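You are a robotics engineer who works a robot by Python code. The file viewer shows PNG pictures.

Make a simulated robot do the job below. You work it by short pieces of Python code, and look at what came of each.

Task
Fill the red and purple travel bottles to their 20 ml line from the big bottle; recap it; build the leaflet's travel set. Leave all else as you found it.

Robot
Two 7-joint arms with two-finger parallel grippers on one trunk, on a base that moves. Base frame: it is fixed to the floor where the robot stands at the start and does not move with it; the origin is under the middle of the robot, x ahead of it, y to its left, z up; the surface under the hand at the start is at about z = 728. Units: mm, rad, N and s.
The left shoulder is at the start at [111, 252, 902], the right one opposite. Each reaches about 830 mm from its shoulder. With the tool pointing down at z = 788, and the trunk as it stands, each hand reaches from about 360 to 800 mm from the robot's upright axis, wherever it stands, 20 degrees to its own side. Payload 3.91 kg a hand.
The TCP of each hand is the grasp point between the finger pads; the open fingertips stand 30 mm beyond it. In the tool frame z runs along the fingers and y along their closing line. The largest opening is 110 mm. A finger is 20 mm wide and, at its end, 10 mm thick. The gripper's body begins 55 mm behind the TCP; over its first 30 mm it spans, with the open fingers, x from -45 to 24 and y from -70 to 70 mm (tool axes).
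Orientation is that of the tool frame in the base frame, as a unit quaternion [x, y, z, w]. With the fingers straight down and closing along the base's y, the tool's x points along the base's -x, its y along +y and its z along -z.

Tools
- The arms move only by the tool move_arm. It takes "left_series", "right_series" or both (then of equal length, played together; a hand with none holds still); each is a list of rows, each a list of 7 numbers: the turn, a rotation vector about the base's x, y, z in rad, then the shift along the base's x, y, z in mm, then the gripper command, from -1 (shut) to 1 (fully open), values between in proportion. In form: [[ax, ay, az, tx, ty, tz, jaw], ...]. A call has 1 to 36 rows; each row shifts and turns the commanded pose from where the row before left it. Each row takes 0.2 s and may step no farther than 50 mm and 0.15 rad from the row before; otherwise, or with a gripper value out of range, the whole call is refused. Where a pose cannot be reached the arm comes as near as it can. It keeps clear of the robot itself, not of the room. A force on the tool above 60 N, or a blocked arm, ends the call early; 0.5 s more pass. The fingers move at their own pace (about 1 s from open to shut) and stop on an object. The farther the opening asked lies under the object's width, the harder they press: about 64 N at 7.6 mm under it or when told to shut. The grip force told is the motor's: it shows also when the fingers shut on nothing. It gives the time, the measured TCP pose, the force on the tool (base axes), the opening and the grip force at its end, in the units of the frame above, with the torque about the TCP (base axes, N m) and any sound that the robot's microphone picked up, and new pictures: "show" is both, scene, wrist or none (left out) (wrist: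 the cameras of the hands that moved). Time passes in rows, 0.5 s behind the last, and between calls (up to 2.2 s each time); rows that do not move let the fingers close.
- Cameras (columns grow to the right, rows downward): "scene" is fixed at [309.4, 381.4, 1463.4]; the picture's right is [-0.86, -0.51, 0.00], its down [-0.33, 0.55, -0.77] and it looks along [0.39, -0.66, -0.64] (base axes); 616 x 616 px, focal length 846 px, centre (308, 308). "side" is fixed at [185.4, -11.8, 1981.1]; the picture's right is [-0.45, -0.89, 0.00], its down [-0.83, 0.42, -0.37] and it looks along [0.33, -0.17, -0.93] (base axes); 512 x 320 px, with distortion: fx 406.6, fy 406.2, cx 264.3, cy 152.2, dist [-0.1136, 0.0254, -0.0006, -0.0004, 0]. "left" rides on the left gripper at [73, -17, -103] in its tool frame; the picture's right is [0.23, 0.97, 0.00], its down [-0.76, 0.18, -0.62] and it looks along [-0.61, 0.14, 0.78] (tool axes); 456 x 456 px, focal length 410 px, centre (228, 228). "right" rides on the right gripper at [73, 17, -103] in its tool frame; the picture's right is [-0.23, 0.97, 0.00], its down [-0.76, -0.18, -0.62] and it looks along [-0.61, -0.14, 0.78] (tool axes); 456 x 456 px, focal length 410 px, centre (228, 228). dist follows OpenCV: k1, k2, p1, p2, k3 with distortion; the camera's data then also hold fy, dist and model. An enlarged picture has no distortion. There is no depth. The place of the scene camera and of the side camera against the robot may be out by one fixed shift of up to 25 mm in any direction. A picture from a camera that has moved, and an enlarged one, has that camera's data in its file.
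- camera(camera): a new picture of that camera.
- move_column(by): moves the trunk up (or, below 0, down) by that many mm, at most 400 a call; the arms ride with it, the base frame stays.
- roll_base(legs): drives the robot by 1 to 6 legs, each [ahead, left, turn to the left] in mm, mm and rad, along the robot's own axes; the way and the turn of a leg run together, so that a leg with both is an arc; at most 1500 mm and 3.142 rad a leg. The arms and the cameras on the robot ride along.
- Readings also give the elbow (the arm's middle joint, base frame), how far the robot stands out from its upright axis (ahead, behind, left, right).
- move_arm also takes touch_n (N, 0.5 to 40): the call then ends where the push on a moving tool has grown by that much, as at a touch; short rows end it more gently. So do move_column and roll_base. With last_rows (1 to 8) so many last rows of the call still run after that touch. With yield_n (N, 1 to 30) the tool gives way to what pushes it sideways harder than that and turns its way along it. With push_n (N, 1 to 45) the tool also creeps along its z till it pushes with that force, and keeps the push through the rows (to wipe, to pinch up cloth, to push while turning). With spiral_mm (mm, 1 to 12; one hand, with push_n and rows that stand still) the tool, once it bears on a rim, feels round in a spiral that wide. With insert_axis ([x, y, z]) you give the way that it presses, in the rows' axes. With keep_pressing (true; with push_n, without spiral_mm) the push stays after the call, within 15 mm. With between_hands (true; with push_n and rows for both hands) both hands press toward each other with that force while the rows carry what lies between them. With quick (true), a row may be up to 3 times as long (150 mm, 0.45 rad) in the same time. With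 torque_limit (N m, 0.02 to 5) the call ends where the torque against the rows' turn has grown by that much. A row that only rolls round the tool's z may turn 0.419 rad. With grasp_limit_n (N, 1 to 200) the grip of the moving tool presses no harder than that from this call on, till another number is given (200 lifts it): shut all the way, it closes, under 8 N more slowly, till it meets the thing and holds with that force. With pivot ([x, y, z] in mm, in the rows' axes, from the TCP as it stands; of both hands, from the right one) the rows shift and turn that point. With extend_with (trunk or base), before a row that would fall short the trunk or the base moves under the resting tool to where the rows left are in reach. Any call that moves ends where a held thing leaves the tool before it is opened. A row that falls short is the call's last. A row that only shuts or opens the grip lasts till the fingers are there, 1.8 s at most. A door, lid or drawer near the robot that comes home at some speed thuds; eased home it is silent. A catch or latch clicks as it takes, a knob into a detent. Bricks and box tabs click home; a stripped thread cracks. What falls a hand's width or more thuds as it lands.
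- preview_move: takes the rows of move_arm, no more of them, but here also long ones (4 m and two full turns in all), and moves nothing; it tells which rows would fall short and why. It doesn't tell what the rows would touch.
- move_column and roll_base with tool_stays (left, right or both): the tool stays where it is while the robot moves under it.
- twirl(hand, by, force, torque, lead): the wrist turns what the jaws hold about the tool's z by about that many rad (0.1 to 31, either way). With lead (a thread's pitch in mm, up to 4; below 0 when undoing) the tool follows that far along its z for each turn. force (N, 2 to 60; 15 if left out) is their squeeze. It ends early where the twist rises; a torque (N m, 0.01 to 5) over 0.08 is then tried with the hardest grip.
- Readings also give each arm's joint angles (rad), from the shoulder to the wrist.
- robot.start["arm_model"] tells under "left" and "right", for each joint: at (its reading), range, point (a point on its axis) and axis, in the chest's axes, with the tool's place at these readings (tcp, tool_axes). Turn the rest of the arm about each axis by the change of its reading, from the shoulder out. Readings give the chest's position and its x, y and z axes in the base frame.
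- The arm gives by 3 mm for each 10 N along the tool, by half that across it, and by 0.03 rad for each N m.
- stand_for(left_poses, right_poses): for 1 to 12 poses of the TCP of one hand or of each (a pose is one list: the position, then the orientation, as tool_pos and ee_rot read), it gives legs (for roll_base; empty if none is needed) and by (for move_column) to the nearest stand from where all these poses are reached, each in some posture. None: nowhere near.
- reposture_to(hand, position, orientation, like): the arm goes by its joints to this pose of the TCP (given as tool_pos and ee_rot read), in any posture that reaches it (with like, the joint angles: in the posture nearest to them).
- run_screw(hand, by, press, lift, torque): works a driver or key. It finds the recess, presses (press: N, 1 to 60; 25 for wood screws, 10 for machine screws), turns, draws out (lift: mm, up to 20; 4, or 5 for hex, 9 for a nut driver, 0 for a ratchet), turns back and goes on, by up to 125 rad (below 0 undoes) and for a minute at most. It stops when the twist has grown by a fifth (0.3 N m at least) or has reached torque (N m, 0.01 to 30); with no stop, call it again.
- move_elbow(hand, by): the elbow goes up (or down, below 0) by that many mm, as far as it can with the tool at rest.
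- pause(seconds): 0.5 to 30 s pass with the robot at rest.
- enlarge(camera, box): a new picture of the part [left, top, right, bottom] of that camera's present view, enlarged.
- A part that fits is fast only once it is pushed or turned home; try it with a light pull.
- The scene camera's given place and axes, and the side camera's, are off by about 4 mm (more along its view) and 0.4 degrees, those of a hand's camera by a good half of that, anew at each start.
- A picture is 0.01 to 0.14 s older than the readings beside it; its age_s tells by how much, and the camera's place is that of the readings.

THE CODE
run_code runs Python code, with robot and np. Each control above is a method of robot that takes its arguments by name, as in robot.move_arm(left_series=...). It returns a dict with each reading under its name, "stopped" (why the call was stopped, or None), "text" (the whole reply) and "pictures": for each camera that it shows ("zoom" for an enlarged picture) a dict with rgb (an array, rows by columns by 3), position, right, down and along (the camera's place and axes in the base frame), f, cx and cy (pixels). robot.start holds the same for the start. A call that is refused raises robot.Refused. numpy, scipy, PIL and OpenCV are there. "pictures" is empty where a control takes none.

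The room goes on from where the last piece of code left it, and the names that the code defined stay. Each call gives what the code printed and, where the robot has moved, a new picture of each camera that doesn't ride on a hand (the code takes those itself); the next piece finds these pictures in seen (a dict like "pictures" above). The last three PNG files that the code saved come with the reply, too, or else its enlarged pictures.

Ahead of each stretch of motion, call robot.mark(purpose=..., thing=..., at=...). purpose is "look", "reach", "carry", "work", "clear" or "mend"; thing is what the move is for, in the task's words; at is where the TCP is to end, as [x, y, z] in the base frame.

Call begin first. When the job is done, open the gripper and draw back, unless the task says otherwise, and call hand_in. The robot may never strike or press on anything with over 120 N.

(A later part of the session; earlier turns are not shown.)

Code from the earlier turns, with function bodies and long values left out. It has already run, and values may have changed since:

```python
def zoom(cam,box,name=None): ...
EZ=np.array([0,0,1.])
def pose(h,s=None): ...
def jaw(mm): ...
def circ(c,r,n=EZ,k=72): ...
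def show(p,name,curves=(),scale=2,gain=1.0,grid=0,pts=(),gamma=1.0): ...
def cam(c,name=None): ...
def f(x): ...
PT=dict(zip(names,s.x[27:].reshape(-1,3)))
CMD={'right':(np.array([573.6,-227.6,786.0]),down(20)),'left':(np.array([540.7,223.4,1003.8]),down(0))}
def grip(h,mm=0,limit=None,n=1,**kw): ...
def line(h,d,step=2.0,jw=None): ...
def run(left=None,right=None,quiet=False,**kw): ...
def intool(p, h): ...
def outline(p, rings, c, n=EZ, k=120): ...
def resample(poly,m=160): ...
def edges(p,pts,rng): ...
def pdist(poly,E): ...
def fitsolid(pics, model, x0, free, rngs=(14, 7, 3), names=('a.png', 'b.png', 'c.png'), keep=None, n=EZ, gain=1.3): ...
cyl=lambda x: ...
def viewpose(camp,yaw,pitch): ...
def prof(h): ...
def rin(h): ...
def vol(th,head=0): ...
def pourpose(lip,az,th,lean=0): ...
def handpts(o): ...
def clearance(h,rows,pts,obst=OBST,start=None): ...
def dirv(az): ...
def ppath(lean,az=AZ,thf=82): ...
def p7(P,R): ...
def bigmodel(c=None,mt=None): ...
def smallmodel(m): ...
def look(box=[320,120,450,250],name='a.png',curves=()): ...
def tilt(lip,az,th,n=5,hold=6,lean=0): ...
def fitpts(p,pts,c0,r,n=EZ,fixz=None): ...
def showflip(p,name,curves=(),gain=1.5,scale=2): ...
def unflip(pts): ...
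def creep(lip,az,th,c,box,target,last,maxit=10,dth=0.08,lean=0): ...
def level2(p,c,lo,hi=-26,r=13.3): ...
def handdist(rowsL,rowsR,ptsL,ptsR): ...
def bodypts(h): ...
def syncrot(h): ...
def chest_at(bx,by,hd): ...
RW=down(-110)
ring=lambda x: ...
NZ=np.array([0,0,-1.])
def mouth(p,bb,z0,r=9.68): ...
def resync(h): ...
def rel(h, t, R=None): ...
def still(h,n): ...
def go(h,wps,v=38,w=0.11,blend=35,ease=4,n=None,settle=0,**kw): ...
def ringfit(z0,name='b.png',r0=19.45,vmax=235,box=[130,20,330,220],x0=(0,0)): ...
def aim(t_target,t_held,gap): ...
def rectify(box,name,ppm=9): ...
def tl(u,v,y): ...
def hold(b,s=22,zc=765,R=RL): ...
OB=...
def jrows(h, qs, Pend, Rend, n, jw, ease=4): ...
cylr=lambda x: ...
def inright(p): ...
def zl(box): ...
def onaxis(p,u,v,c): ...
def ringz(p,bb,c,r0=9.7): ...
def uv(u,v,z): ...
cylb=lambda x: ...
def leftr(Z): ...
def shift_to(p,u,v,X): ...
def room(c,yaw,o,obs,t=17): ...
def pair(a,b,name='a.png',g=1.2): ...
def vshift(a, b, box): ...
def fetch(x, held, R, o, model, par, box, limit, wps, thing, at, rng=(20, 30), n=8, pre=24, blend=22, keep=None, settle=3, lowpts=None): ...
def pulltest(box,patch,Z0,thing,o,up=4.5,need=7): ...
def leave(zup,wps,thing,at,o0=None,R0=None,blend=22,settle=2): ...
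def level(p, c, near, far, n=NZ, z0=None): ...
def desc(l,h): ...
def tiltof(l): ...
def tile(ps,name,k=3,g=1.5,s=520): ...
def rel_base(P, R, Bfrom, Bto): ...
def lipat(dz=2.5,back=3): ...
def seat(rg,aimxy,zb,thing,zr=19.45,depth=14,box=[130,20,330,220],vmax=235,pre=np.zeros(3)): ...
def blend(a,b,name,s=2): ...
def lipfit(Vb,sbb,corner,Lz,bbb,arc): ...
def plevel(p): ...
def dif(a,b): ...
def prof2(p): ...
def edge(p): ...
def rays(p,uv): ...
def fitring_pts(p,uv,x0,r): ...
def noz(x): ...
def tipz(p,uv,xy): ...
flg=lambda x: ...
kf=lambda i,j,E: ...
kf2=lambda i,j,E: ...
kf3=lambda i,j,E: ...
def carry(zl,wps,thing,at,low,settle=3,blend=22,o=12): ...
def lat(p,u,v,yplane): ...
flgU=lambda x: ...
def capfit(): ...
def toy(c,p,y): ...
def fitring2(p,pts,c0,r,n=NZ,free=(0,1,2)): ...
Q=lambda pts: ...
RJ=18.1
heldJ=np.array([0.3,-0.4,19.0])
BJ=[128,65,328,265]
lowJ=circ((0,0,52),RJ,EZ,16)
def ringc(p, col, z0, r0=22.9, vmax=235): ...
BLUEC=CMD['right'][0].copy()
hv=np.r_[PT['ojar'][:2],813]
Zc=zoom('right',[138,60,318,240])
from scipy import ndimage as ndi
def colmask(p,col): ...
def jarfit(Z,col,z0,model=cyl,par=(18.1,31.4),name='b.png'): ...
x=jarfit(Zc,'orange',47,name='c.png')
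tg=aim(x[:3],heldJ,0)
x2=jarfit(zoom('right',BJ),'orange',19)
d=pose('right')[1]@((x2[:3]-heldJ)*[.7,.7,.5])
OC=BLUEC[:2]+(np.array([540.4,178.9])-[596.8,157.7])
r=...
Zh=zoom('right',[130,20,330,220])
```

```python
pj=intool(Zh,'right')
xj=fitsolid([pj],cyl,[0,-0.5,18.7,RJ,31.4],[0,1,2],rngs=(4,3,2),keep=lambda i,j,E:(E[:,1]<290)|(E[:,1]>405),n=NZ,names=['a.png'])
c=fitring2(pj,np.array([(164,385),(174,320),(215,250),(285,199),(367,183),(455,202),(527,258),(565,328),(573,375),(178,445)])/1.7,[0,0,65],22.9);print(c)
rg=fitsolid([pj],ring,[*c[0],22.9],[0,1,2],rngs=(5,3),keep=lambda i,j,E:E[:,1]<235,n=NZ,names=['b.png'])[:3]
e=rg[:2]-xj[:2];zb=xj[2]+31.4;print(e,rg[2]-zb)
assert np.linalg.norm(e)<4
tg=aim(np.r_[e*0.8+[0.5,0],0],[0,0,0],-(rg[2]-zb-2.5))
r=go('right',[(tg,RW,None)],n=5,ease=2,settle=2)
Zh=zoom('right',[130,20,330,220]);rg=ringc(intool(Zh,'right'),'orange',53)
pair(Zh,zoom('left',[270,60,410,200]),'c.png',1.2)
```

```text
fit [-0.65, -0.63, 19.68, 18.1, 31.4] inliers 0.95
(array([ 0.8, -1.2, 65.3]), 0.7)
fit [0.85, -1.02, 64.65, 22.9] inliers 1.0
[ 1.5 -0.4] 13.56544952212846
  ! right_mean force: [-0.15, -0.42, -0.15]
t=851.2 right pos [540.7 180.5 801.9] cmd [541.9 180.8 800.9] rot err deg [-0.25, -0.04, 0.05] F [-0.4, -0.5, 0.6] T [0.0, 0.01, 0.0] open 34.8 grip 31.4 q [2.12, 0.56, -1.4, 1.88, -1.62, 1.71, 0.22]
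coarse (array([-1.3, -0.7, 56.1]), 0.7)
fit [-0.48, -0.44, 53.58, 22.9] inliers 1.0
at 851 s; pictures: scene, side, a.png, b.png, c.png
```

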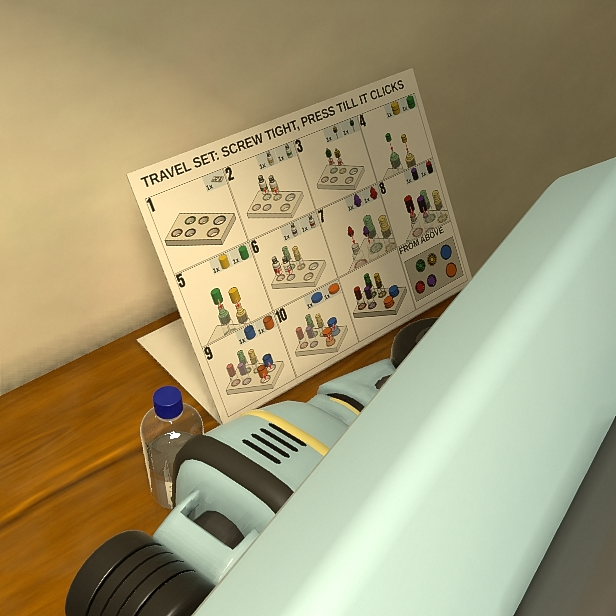

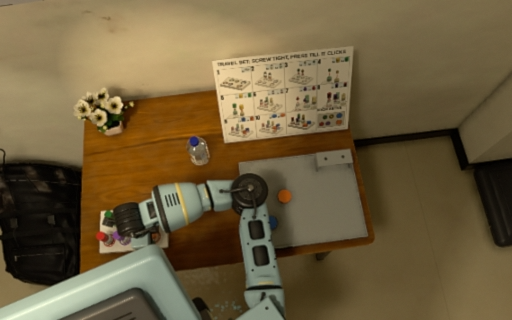

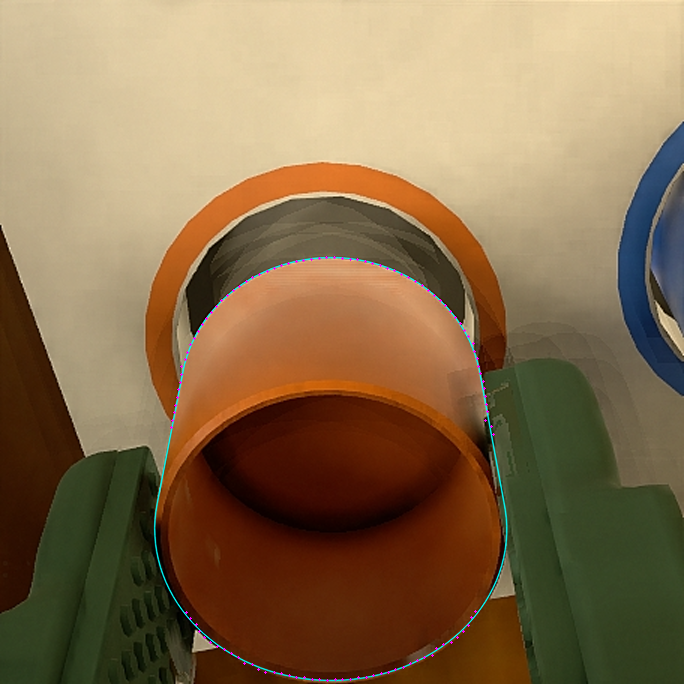

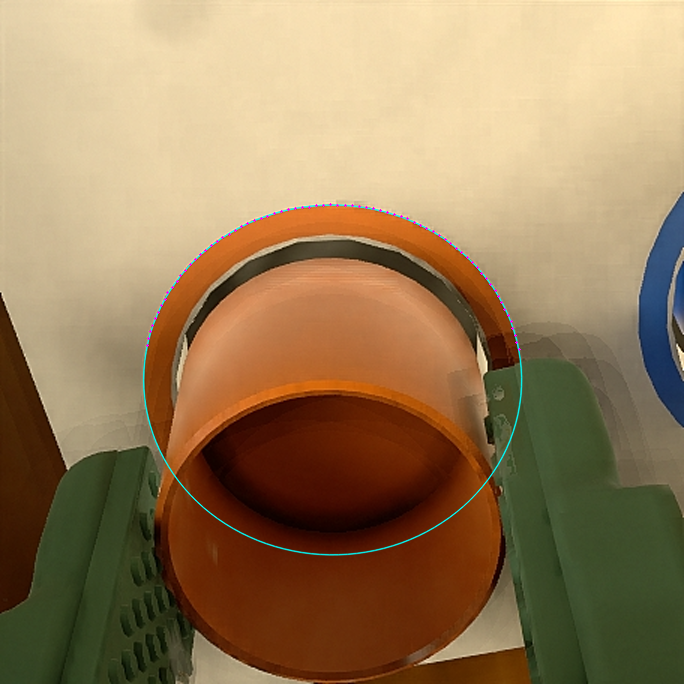

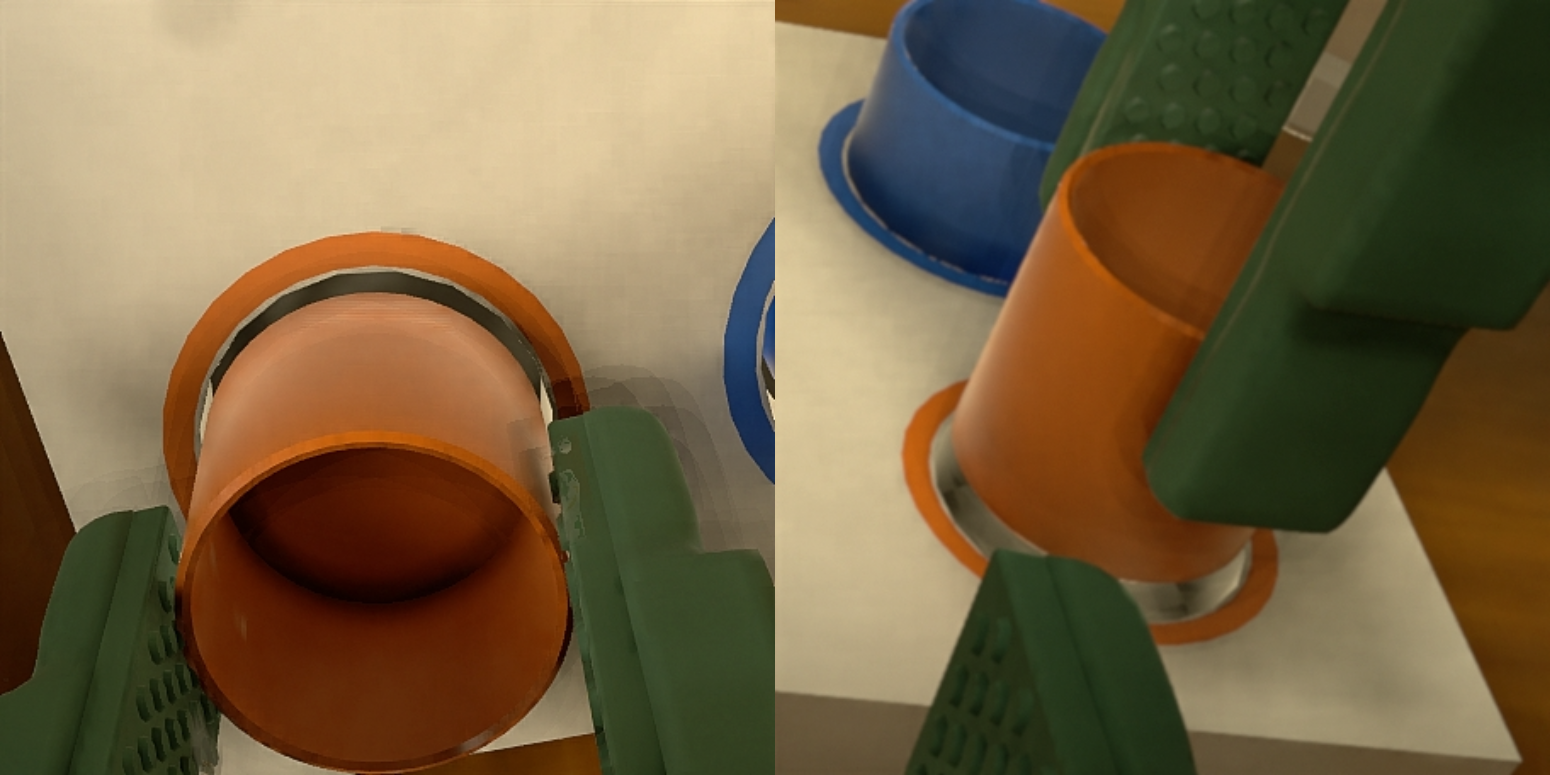

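```python
d=pose('right')[1]@np.array([0.05,0.15,0])
r=run(right=[[0,0,0,float(d[0]),float(d[1]),-1.5,-1]]+line('right',[0,0,-22],1.9),touch_n=6)
Zh=zoom('right',[130,20,330,220]);pair(Zh,zoom('left',[270,60,410,200]),'a.png',1.2)
```

```text
! stopped in row 13 (right hand): the force on the tool changed by as much as was asked; the commanded pose now lies on the row's line, as far along as the tool got
t=854.3 right pos [540.6 179.7 783.7] cmd [542.1 180.8 783.7] rot err deg [-0.38, 0.15, 0.05] F [-0.8, -3.7, 1.5] T [-0.11, 0.07, 0.0] open 34.8 grip 31.4 q [2.09, 0.56, -1.44, 1.87, -1.65, 1.67, 0.22]
at 854 s; pictures: scene, side, a.png
```

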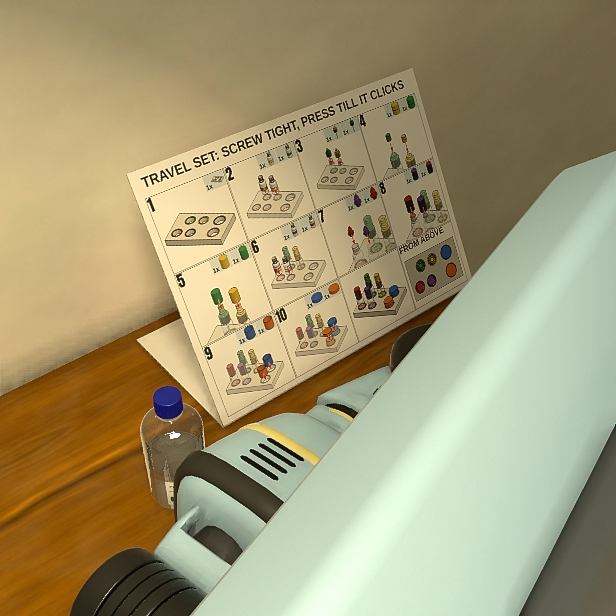

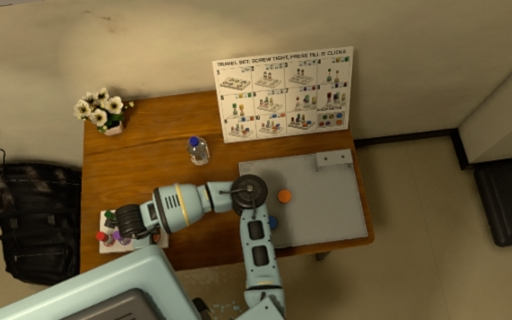

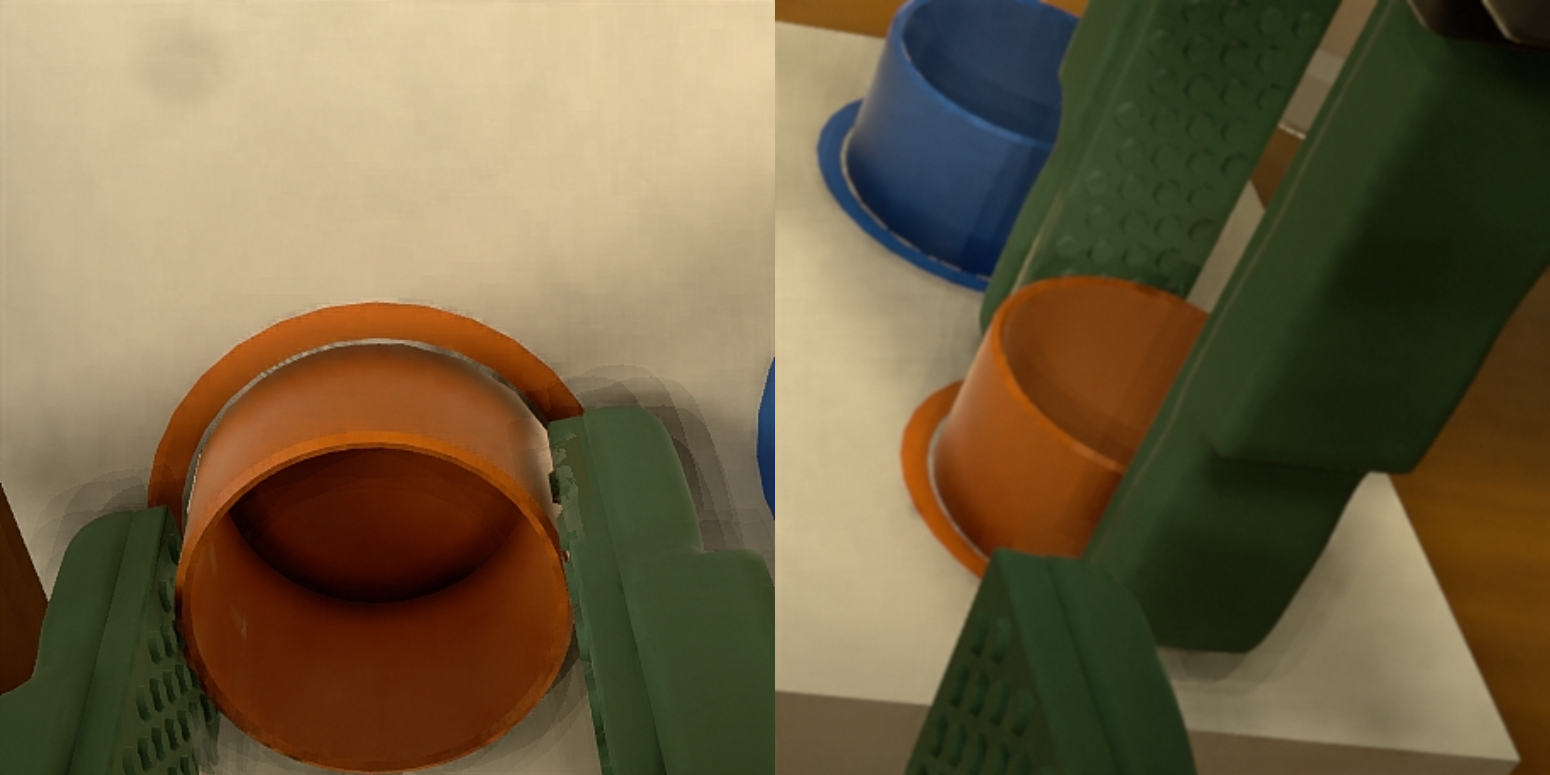

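```python
ORNGC=CMD['right'][0].copy()
robot.mark(purpose='clear',thing='orange jar',at=[541.5,180,822])
grip('right',46,quiet=True)
OB['oj']=(np.array([541.,179.5,764.]),18.2)
hv=np.r_[PT['blid'][:2],795]
ok=leave(818,[([500,80,826],RW,52),(hv+[8,22,20],RW,56),(hv,RW,56)],'blue lid',np.r_[hv[:2],769],blend=22)
Zc=zoom('right',[138,60,318,240]);pair(Zc,cam('left'),'a.png',1.2)
```

```text
{'g': (73.8, 0), 'y': (26.0, 0), 'b1': (59.7, 7), 'b2': (80.9, 4), 'big': (156.9, 7), 'bigcap': (166.4, 7), 'r': (100.3, 0), 'p': (53.5, 0), 'rack0': (181.5, 13), 'rack1': (198.1, 13), 'rack2': (215.3, 15), 'rack3': (232.9, 15), 'rack4': (250.8, 15), 'rack5': (268.8, 13), 'bj': (4.4, 0), 'oj': (10.5, 0)} zmin 758.7
  ! right_mean force: [0.25, -0.37, -0.27]
t=858.2 right pos [ 419.  -155.7  794.9] cmd [ 420.7 -156.4  795. ] rot err deg [-0.09, -0.07, -0.27] F [0.2, 0.0, 0.2] T [-0.02, 0.0, -0.01] open 56.0 grip 0.0 q [2.03, 1.75, -1.39, 2.36, -1.55, 1.55, -0.47]
at 858 s; pictures: scene, side, a.png
```

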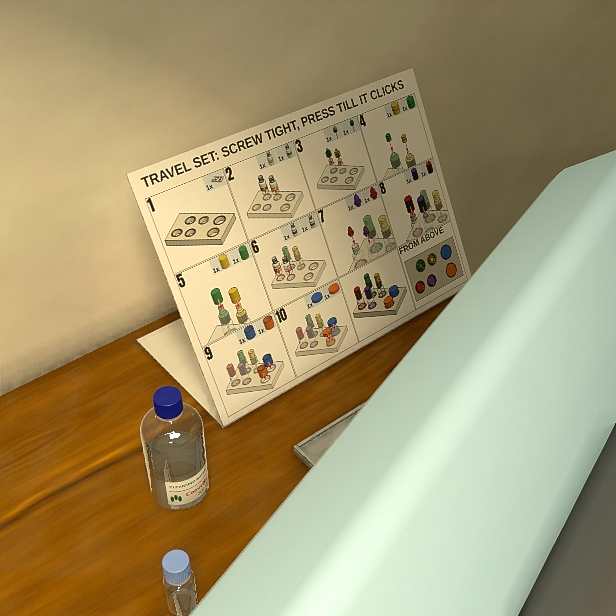

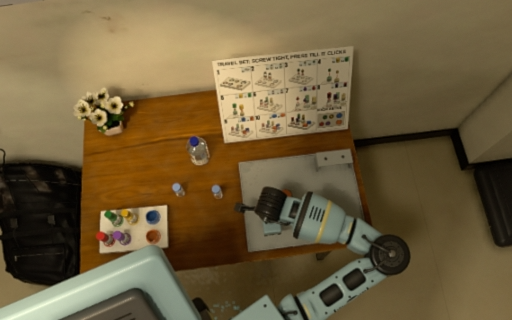

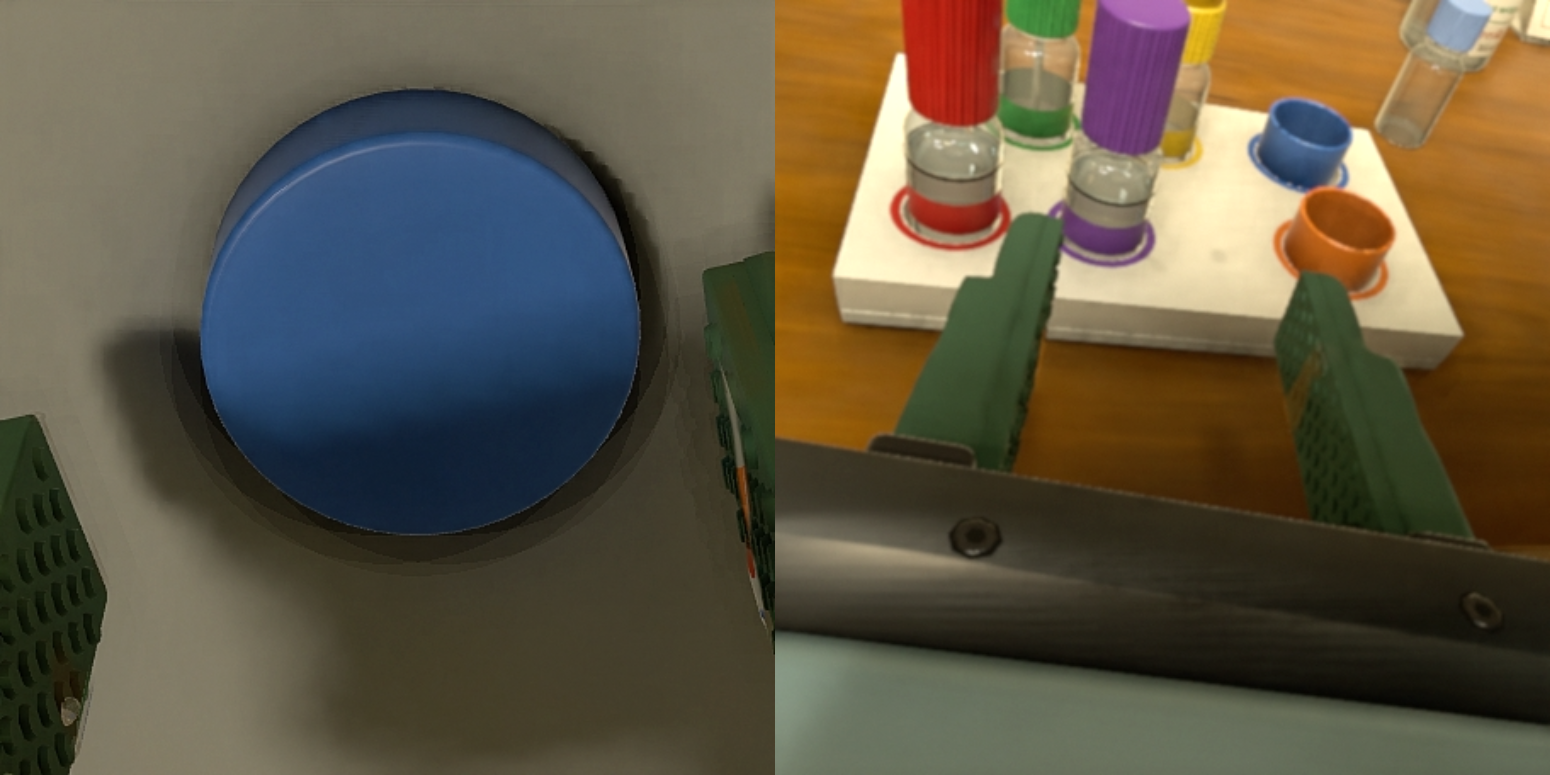

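```python
x=jarfit(Zc,'blue',48,model=cylr,par=(20.8,11.6))
pj=intool(Zc,'right')
for rl_ in (20.4,20.7,21.0):
    s=rl_/20.8;c0=np.array(pj['position'])+(x[:3]-pj['position'])*s
    y=fitsolid([pj],cylr,[*c0,rl_,11.6],[0,1,2,4],rngs=(3,2),n=NZ,names=['b.png']);print(rl_,'floor at',round(pose('right')[0][2]-y[2]-y[4],1))
```

```text
coarse (array([-1.6,  2.7, 49.4]), 0.8)
fit [-1.44, 2.81, 47.82, 20.8, 11.6] inliers 0.99
fit [-0.09, 3.07, 45.02, 20.4, 11.65] inliers 0.98
20.4 floor at 738.2
fit [-1.19, 2.86, 47.23, 20.7, 11.82] inliers 0.98
20.7 floor at 735.8
fit [-2.27, 2.65, 49.42, 21.0, 11.95] inliers 0.98
21.0 floor at 733.5
at 858 s; pictures: b.png
```

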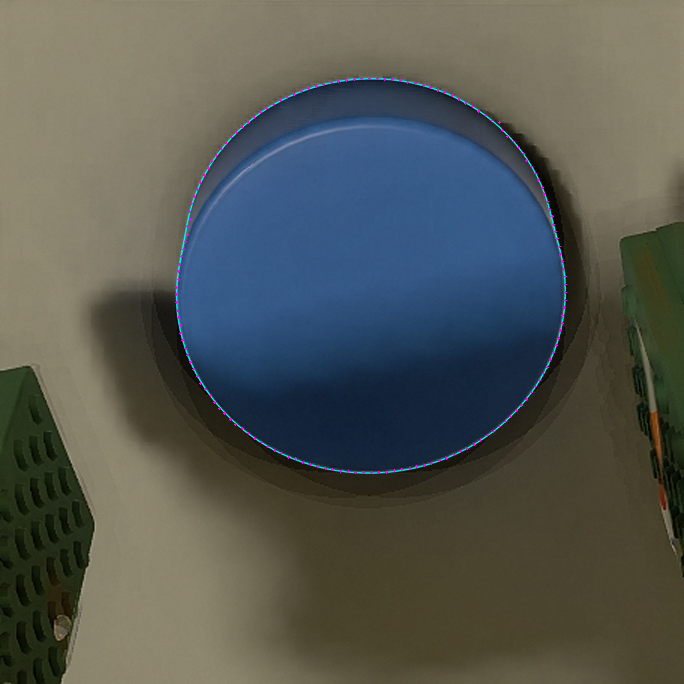

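```python
RLID,HLID=20.8,11.85;heldD=np.array([0.2,-0.5,21.0]);BD=[118,55,338,275];lowD=circ((0,0,34),RLID,EZ,16)
def getlid(x,col,thing,wps,at):
    tg=aim(x[:3],heldD,0)
    r=go('right',[(tg+[0,0,17],RW,54),(tg,RW,54)],n=8,ease=3,blend=6,settle=1)
    x2=jarfit(zoom('right',BD),col,21,model=cylr,par=(RLID,HLID),name='c.png')
    assert np.linalg.norm(x2[:3]-heldD)<3
    d=pose('right')[1]@((x2[:3]-heldD)*[.7,.7,.5])
    r=run(right=[[0,0,0]+[float(v) for v in d]+[jaw(50)],[0]*6+[-1]],grasp_limit_n=55)
    assert 38<r['right_opening']<43
    return carry(wps[0],wps[1:],thing,at,lowD,o=41)
BJp=BLUEC[:2]+[-0.3,0.4]
r=getlid(x,'blue','blue lid',[800,([500,10,835],RW,None),([*(BJp+[-10,-25]),835],RW,None),([*BJp,825],RW,None),([*BJp,812],RW,None)],[*BJp,790])
Zh=zoom('right',[118,30,338,250]);Zl=zoom('left',[260,10,380,130]);pair(Zh,Zl,'a.png',1.3)
```

```text
t=860.1 right pos [ 421.8 -159.9  766.7] cmd [ 423.3 -159.1  768.2] rot err deg [0.07, -0.09, -0.2] F [0.0, -0.3, 0.0] T [-0.03, 0.0, 0.0] open 54.1 grip 0.2 q [1.97, 1.74, -1.44, 2.34, -1.62, 1.46, -0.48]
coarse (array([ 0.7, -2.6, 21.9]), 1.0)
fit [1.03, -2.49, 19.86, 20.8, 11.85] inliers 0.99
t=861.1 right pos [ 421.9 -158.8  769.1] cmd [ 422.2 -158.1  768.8] rot err deg [0.07, -0.09, -0.2] F [0.5, -0.5, 0.1] T [0.04, 0.01, 0.01] open 40.6 grip 50.3 q [1.97, 1.74, -1.43, 2.34, -1.61, 1.47, -0.48]
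{'g': (77.9, 13), 'y': (27.9, 17), 'b1': (52.7, 6), 'b2': (43.3, 10), 'big': (123.8, 9), 'bigcap': (129.1, 9), 'r': (109.0, 14), 'p': (67.0, 17), 'rack0': (173.2, 0), 'rack1': (190.4, 0), 'rack2': (208.1, 0), 'rack3': (226.1, 0), 'rack4': (244.5, 0), 'rack5': (262.6, 0), 'bj': (14.1, 14), 'oj': (22.4, 17)} zmin 738.9
  ! right_mean force: [-0.07, 0.26, -0.07]
t=864.8 right pos [598.1 157.  812.5] cmd [597.7 158.3 812. ] rot err deg [0.07, -0.09, -0.2] F [0.1, 0.5, -0.1] T [0.01, 0.02, 0.02] open 40.6 grip 50.4 q [2.13, 0.56, -1.39, 1.68, -1.63, 1.72, 0.03]
at 865 s; pictures: scene, side, c.png, a.png
```

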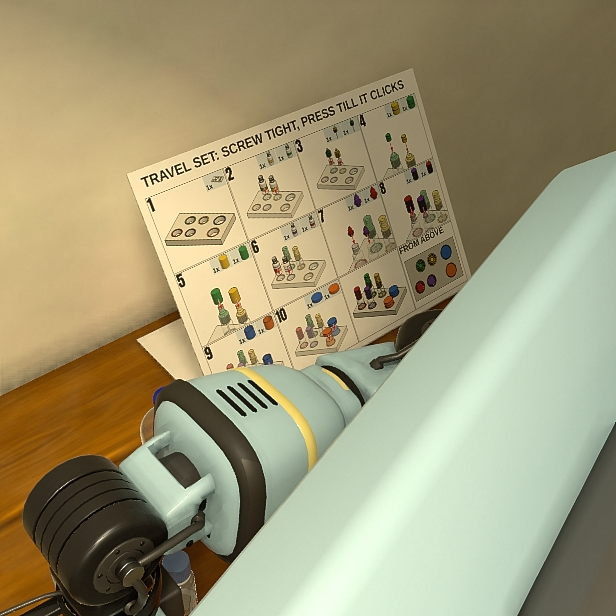

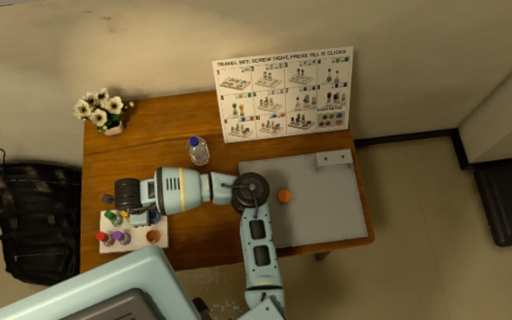

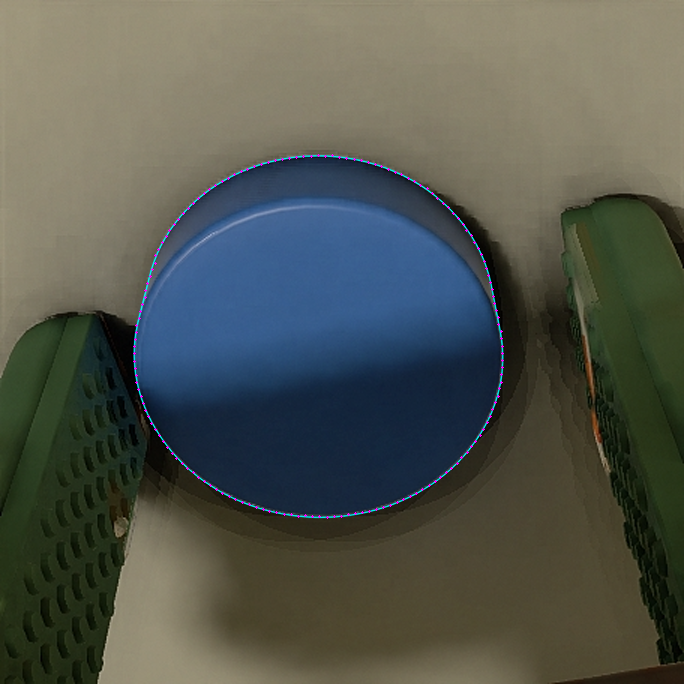

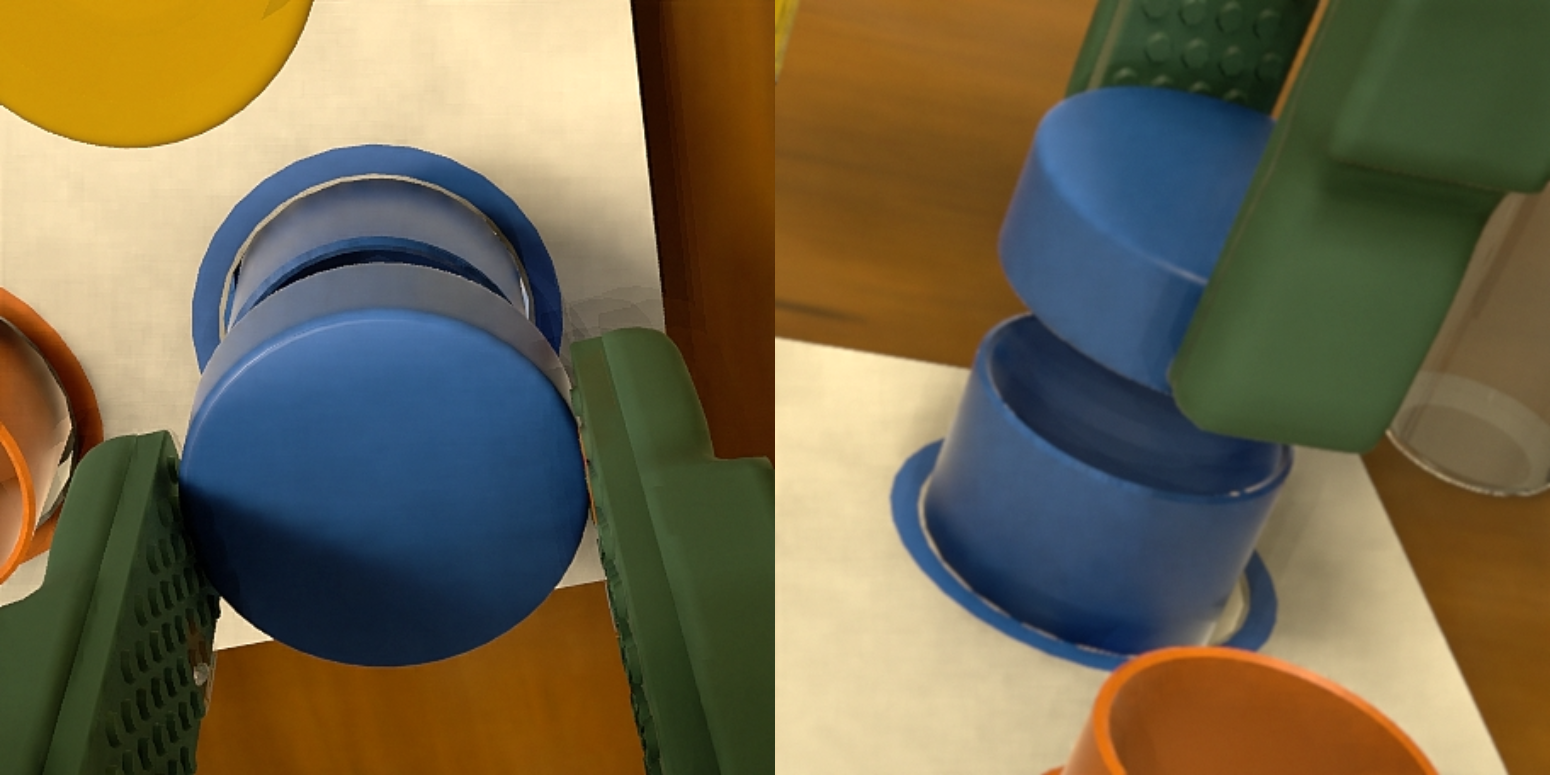

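```python
pj=intool(Zh,'right')
def lidfit(p,name='a.png'):
    return fitsolid([p],cylr,[0.2,-0.5,21.5,RLID,HLID],[0,1,2],rngs=(5,3,2),keep=lambda i,j,E:(E[:,1]<225)|(E[:,1]>358),n=NZ,names=[name])
xd=lidfit(pj)
c=fitring2(pj,np.array([(192,325),(200,268),(238,203),(300,159),(377,144),(455,160),(520,208),(555,270),(562,315)])/1.7,[0,0,65],22.9);print(c)
rg=fitsolid([pj],ring,[*c[0],22.9],[0,1,2],rngs=(4,3),keep=lambda i,j,E:E[:,1]<195,n=NZ,names=['b.png'])[:3]
Zq=zoom('right',[168,70,288,190]);pq=intool(Zq,'right')
show(pq,'c.png',curves=[circ(rg-[0,0,17.4],18.1,NZ,100)],scale=2,gain=1.3,grid=50)
```

```text
fit [-0.05, -0.36, 21.94, 20.8, 11.85] inliers 0.99
(array([-0.4, -1.4, 64.8]), 0.2)
fit [-0.41, -1.43, 64.54, 22.9] inliers 1.0
at 865 s; pictures: a.png, b.png, c.png
```

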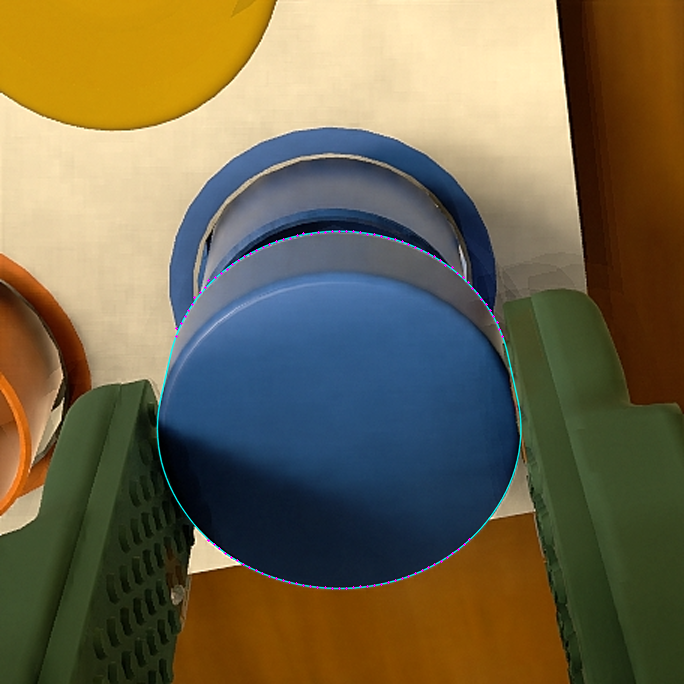

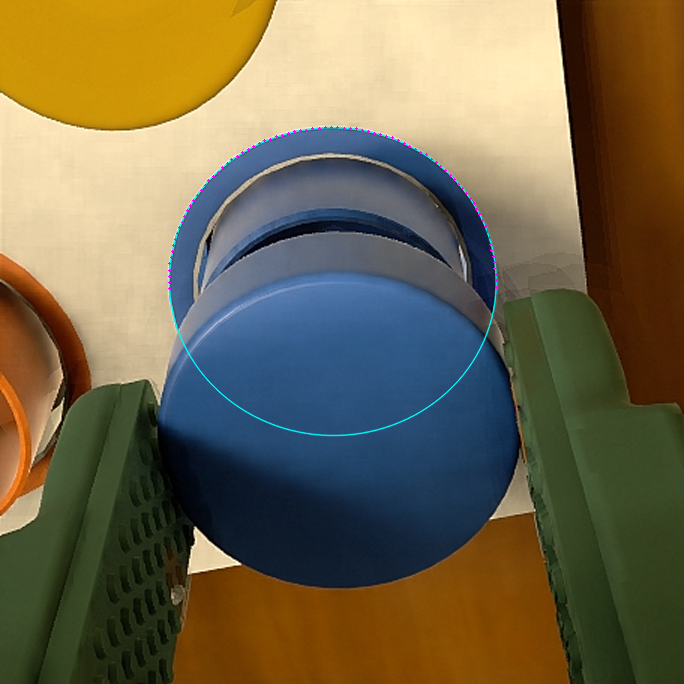

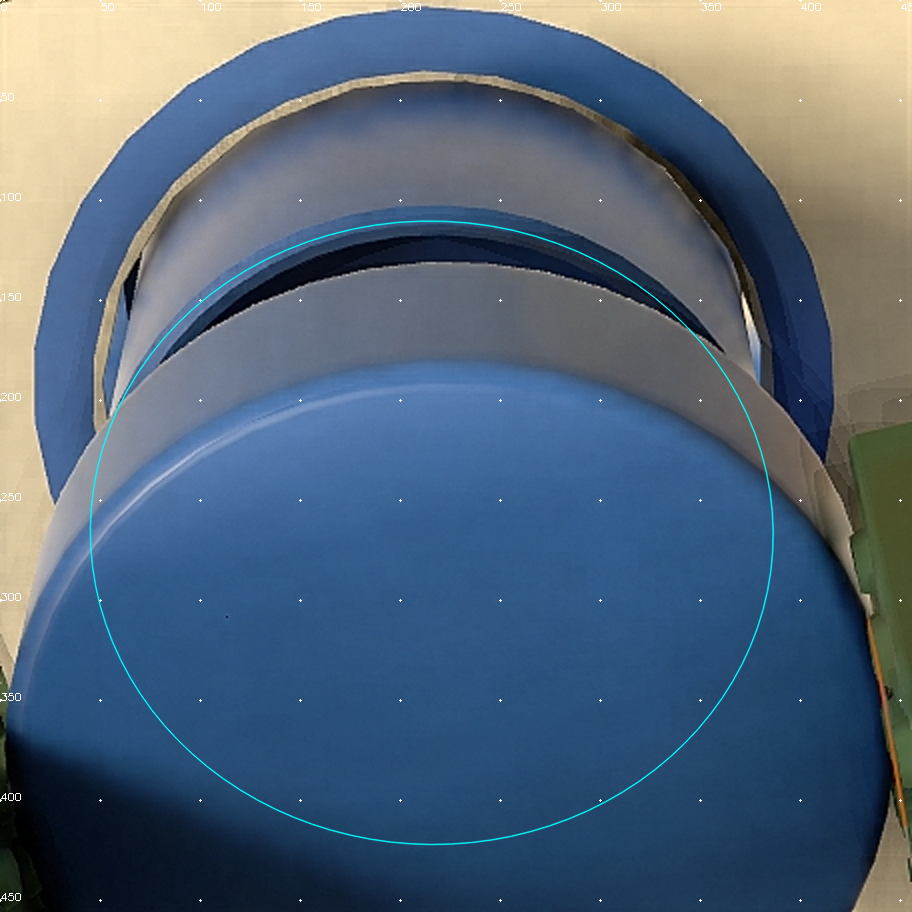

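```python
JOFF=np.array([0.7,0.15]);e=rg[:2]+JOFF-xd[:2];print(e)
tg=aim(np.r_[e*0.8+[0.2,0],0],[0,0,0],-(rg[2]-17.4-xd[2]-HLID-2.5))
r=go('right',[(tg,RW,None)],n=5,ease=2,settle=2)
Zh=zoom('right',[118,30,338,250]);Zl=zoom('left',[260,10,380,130]);pair(Zh,Zl,'a.png',1.3)
rg=ringc(intool(Zh,'right'),'blue',53,vmax=205)
```

```text
[ 0.3 -0.9]
  ! right_mean force: [-0.08, 0.15, -0.28]
t=866.3 right pos [594.9 160.1 800.4] cmd [597.2 159.  801.2] rot err deg [0.07, -0.09, -0.2] F [-0.5, -0.7, -0.8] T [-0.01, 0.01, -0.02] open 40.6 grip 50.2 q [2.11, 0.56, -1.4, 1.69, -1.65, 1.7, 0.03]
coarse (array([-14.7,  -6.4,  92.8]), 34.4)
fit [-11.94, -4.98, 81.41, 22.9] inliers 0.68
at 866 s; pictures: scene, side, a.png, b.png
```

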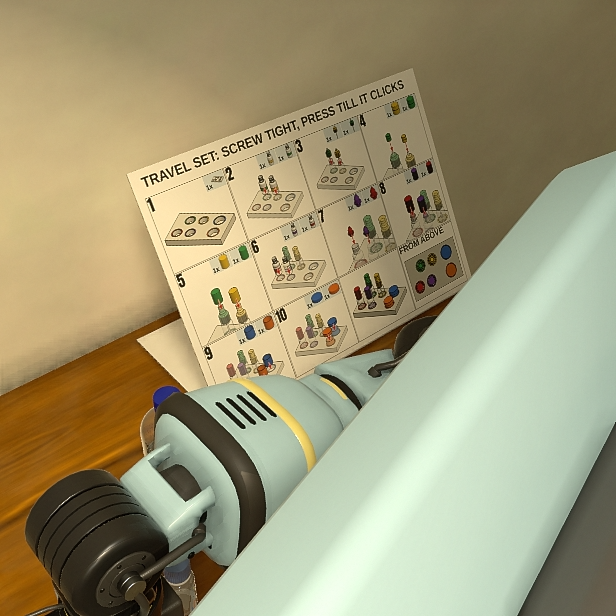

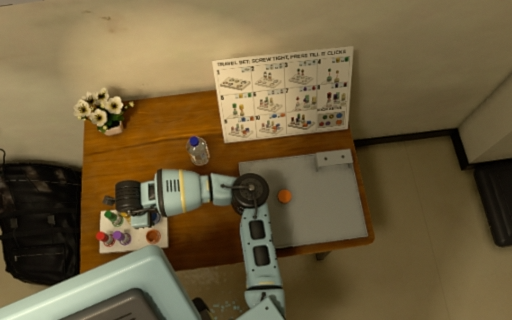

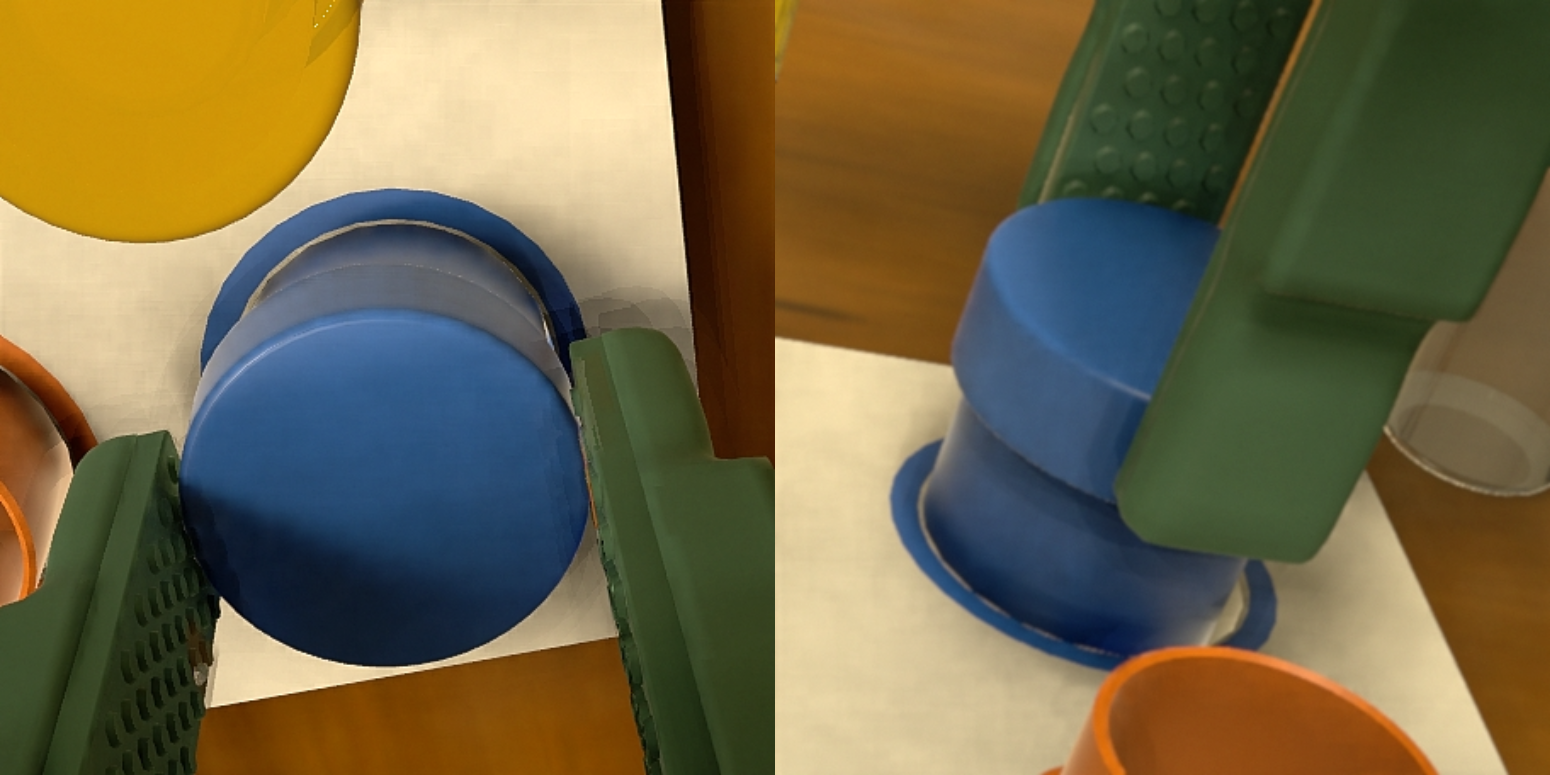

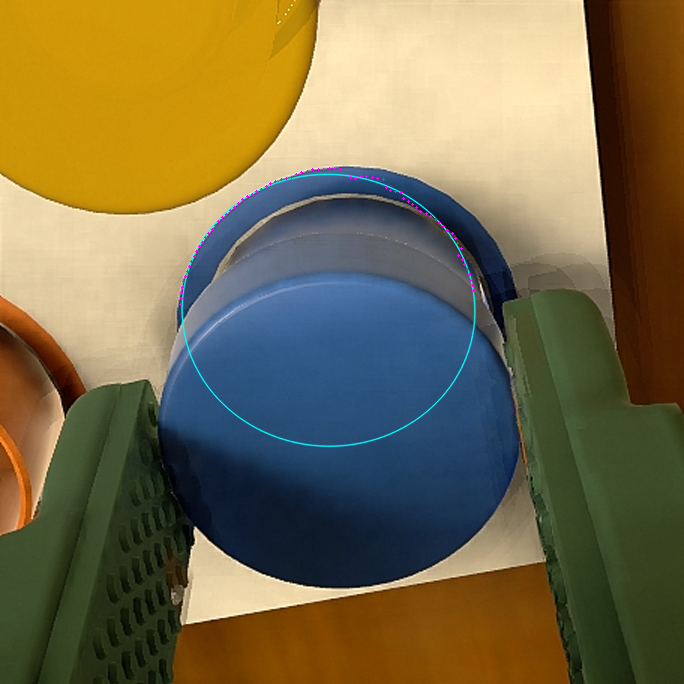

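```python
pj=intool(Zh,'right')
c=fitring2(pj,np.array([(201,365),(210,312),(250,248),(315,203),(394,188),(472,204),(537,250),(573,305),(583,335)])/1.7,[0,0,53],22.9);print(c)
rg=fitsolid([pj],ring,[*c[0],22.9],[0,1,2],rngs=(3,2),keep=lambda i,j,E:E[:,1]<np.where(E[:,0]<228,212,192),n=NZ,names=['b.png'])[:3]
xd=lidfit(pj);print(rg[:2]+JOFF-xd[:2],rg[2]-17.4-xd[2]-HLID)
```

```text
(array([-2.5,  0. , 55.2]), 0.7)
fit [-1.89, 0.43, 52.98, 22.9] inliers 1.0
fit [0.34, -0.2, 21.38, 20.8, 11.85] inliers 0.86
[-1.5  0.8] 2.3490640287402673
at 866 s; pictures: b.png, a.png
```

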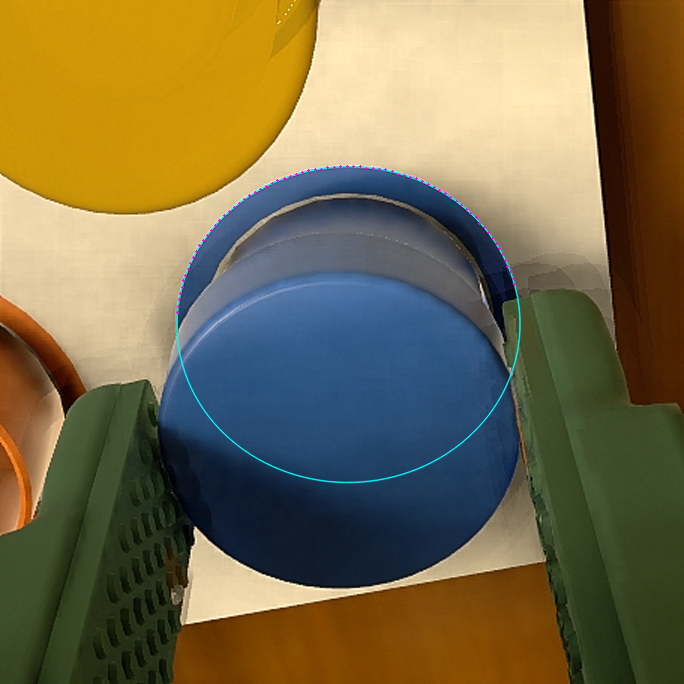

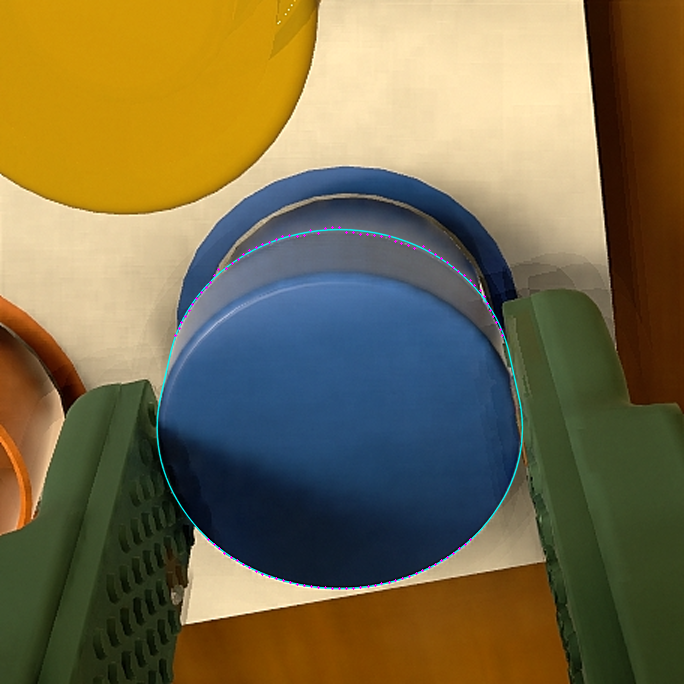

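```python
robot.mark(purpose='work',thing='blue lid',at=[597.5,158,789])
d=pose('right')[1]@np.array([-0.8,0.65,0])
r=run(right=[[0,0,0,float(d[0]),float(d[1]),-0.5,-1]]+line('right',[0,0,-21],1.4),touch_n=14)
snap='snap' in r['text'];print(snap)
Zh=zoom('right',[118,30,338,250]);Zl=zoom('left',[260,10,380,130]);pair(Zh,Zl,'a.png',1.3)
```

```text
! heard: snap
  ! stopped in row 16 (right hand): the force on the tool changed by as much as was asked; the commanded pose now lies on the row's line, as far along as the tool got
t=870.0 right pos [596.  158.2 791.6] cmd [597.5 158.1 791.6] rot err deg [-0.06, -0.32, -0.27] F [0.8, -0.3, 2.3] T [-0.01, 0.01, -0.01] open 40.6 grip 50.3 q [2.09, 0.57, -1.4, 1.7, -1.67, 1.68, 0.03]
True
at 870 s; pictures: scene, side, a.png
```

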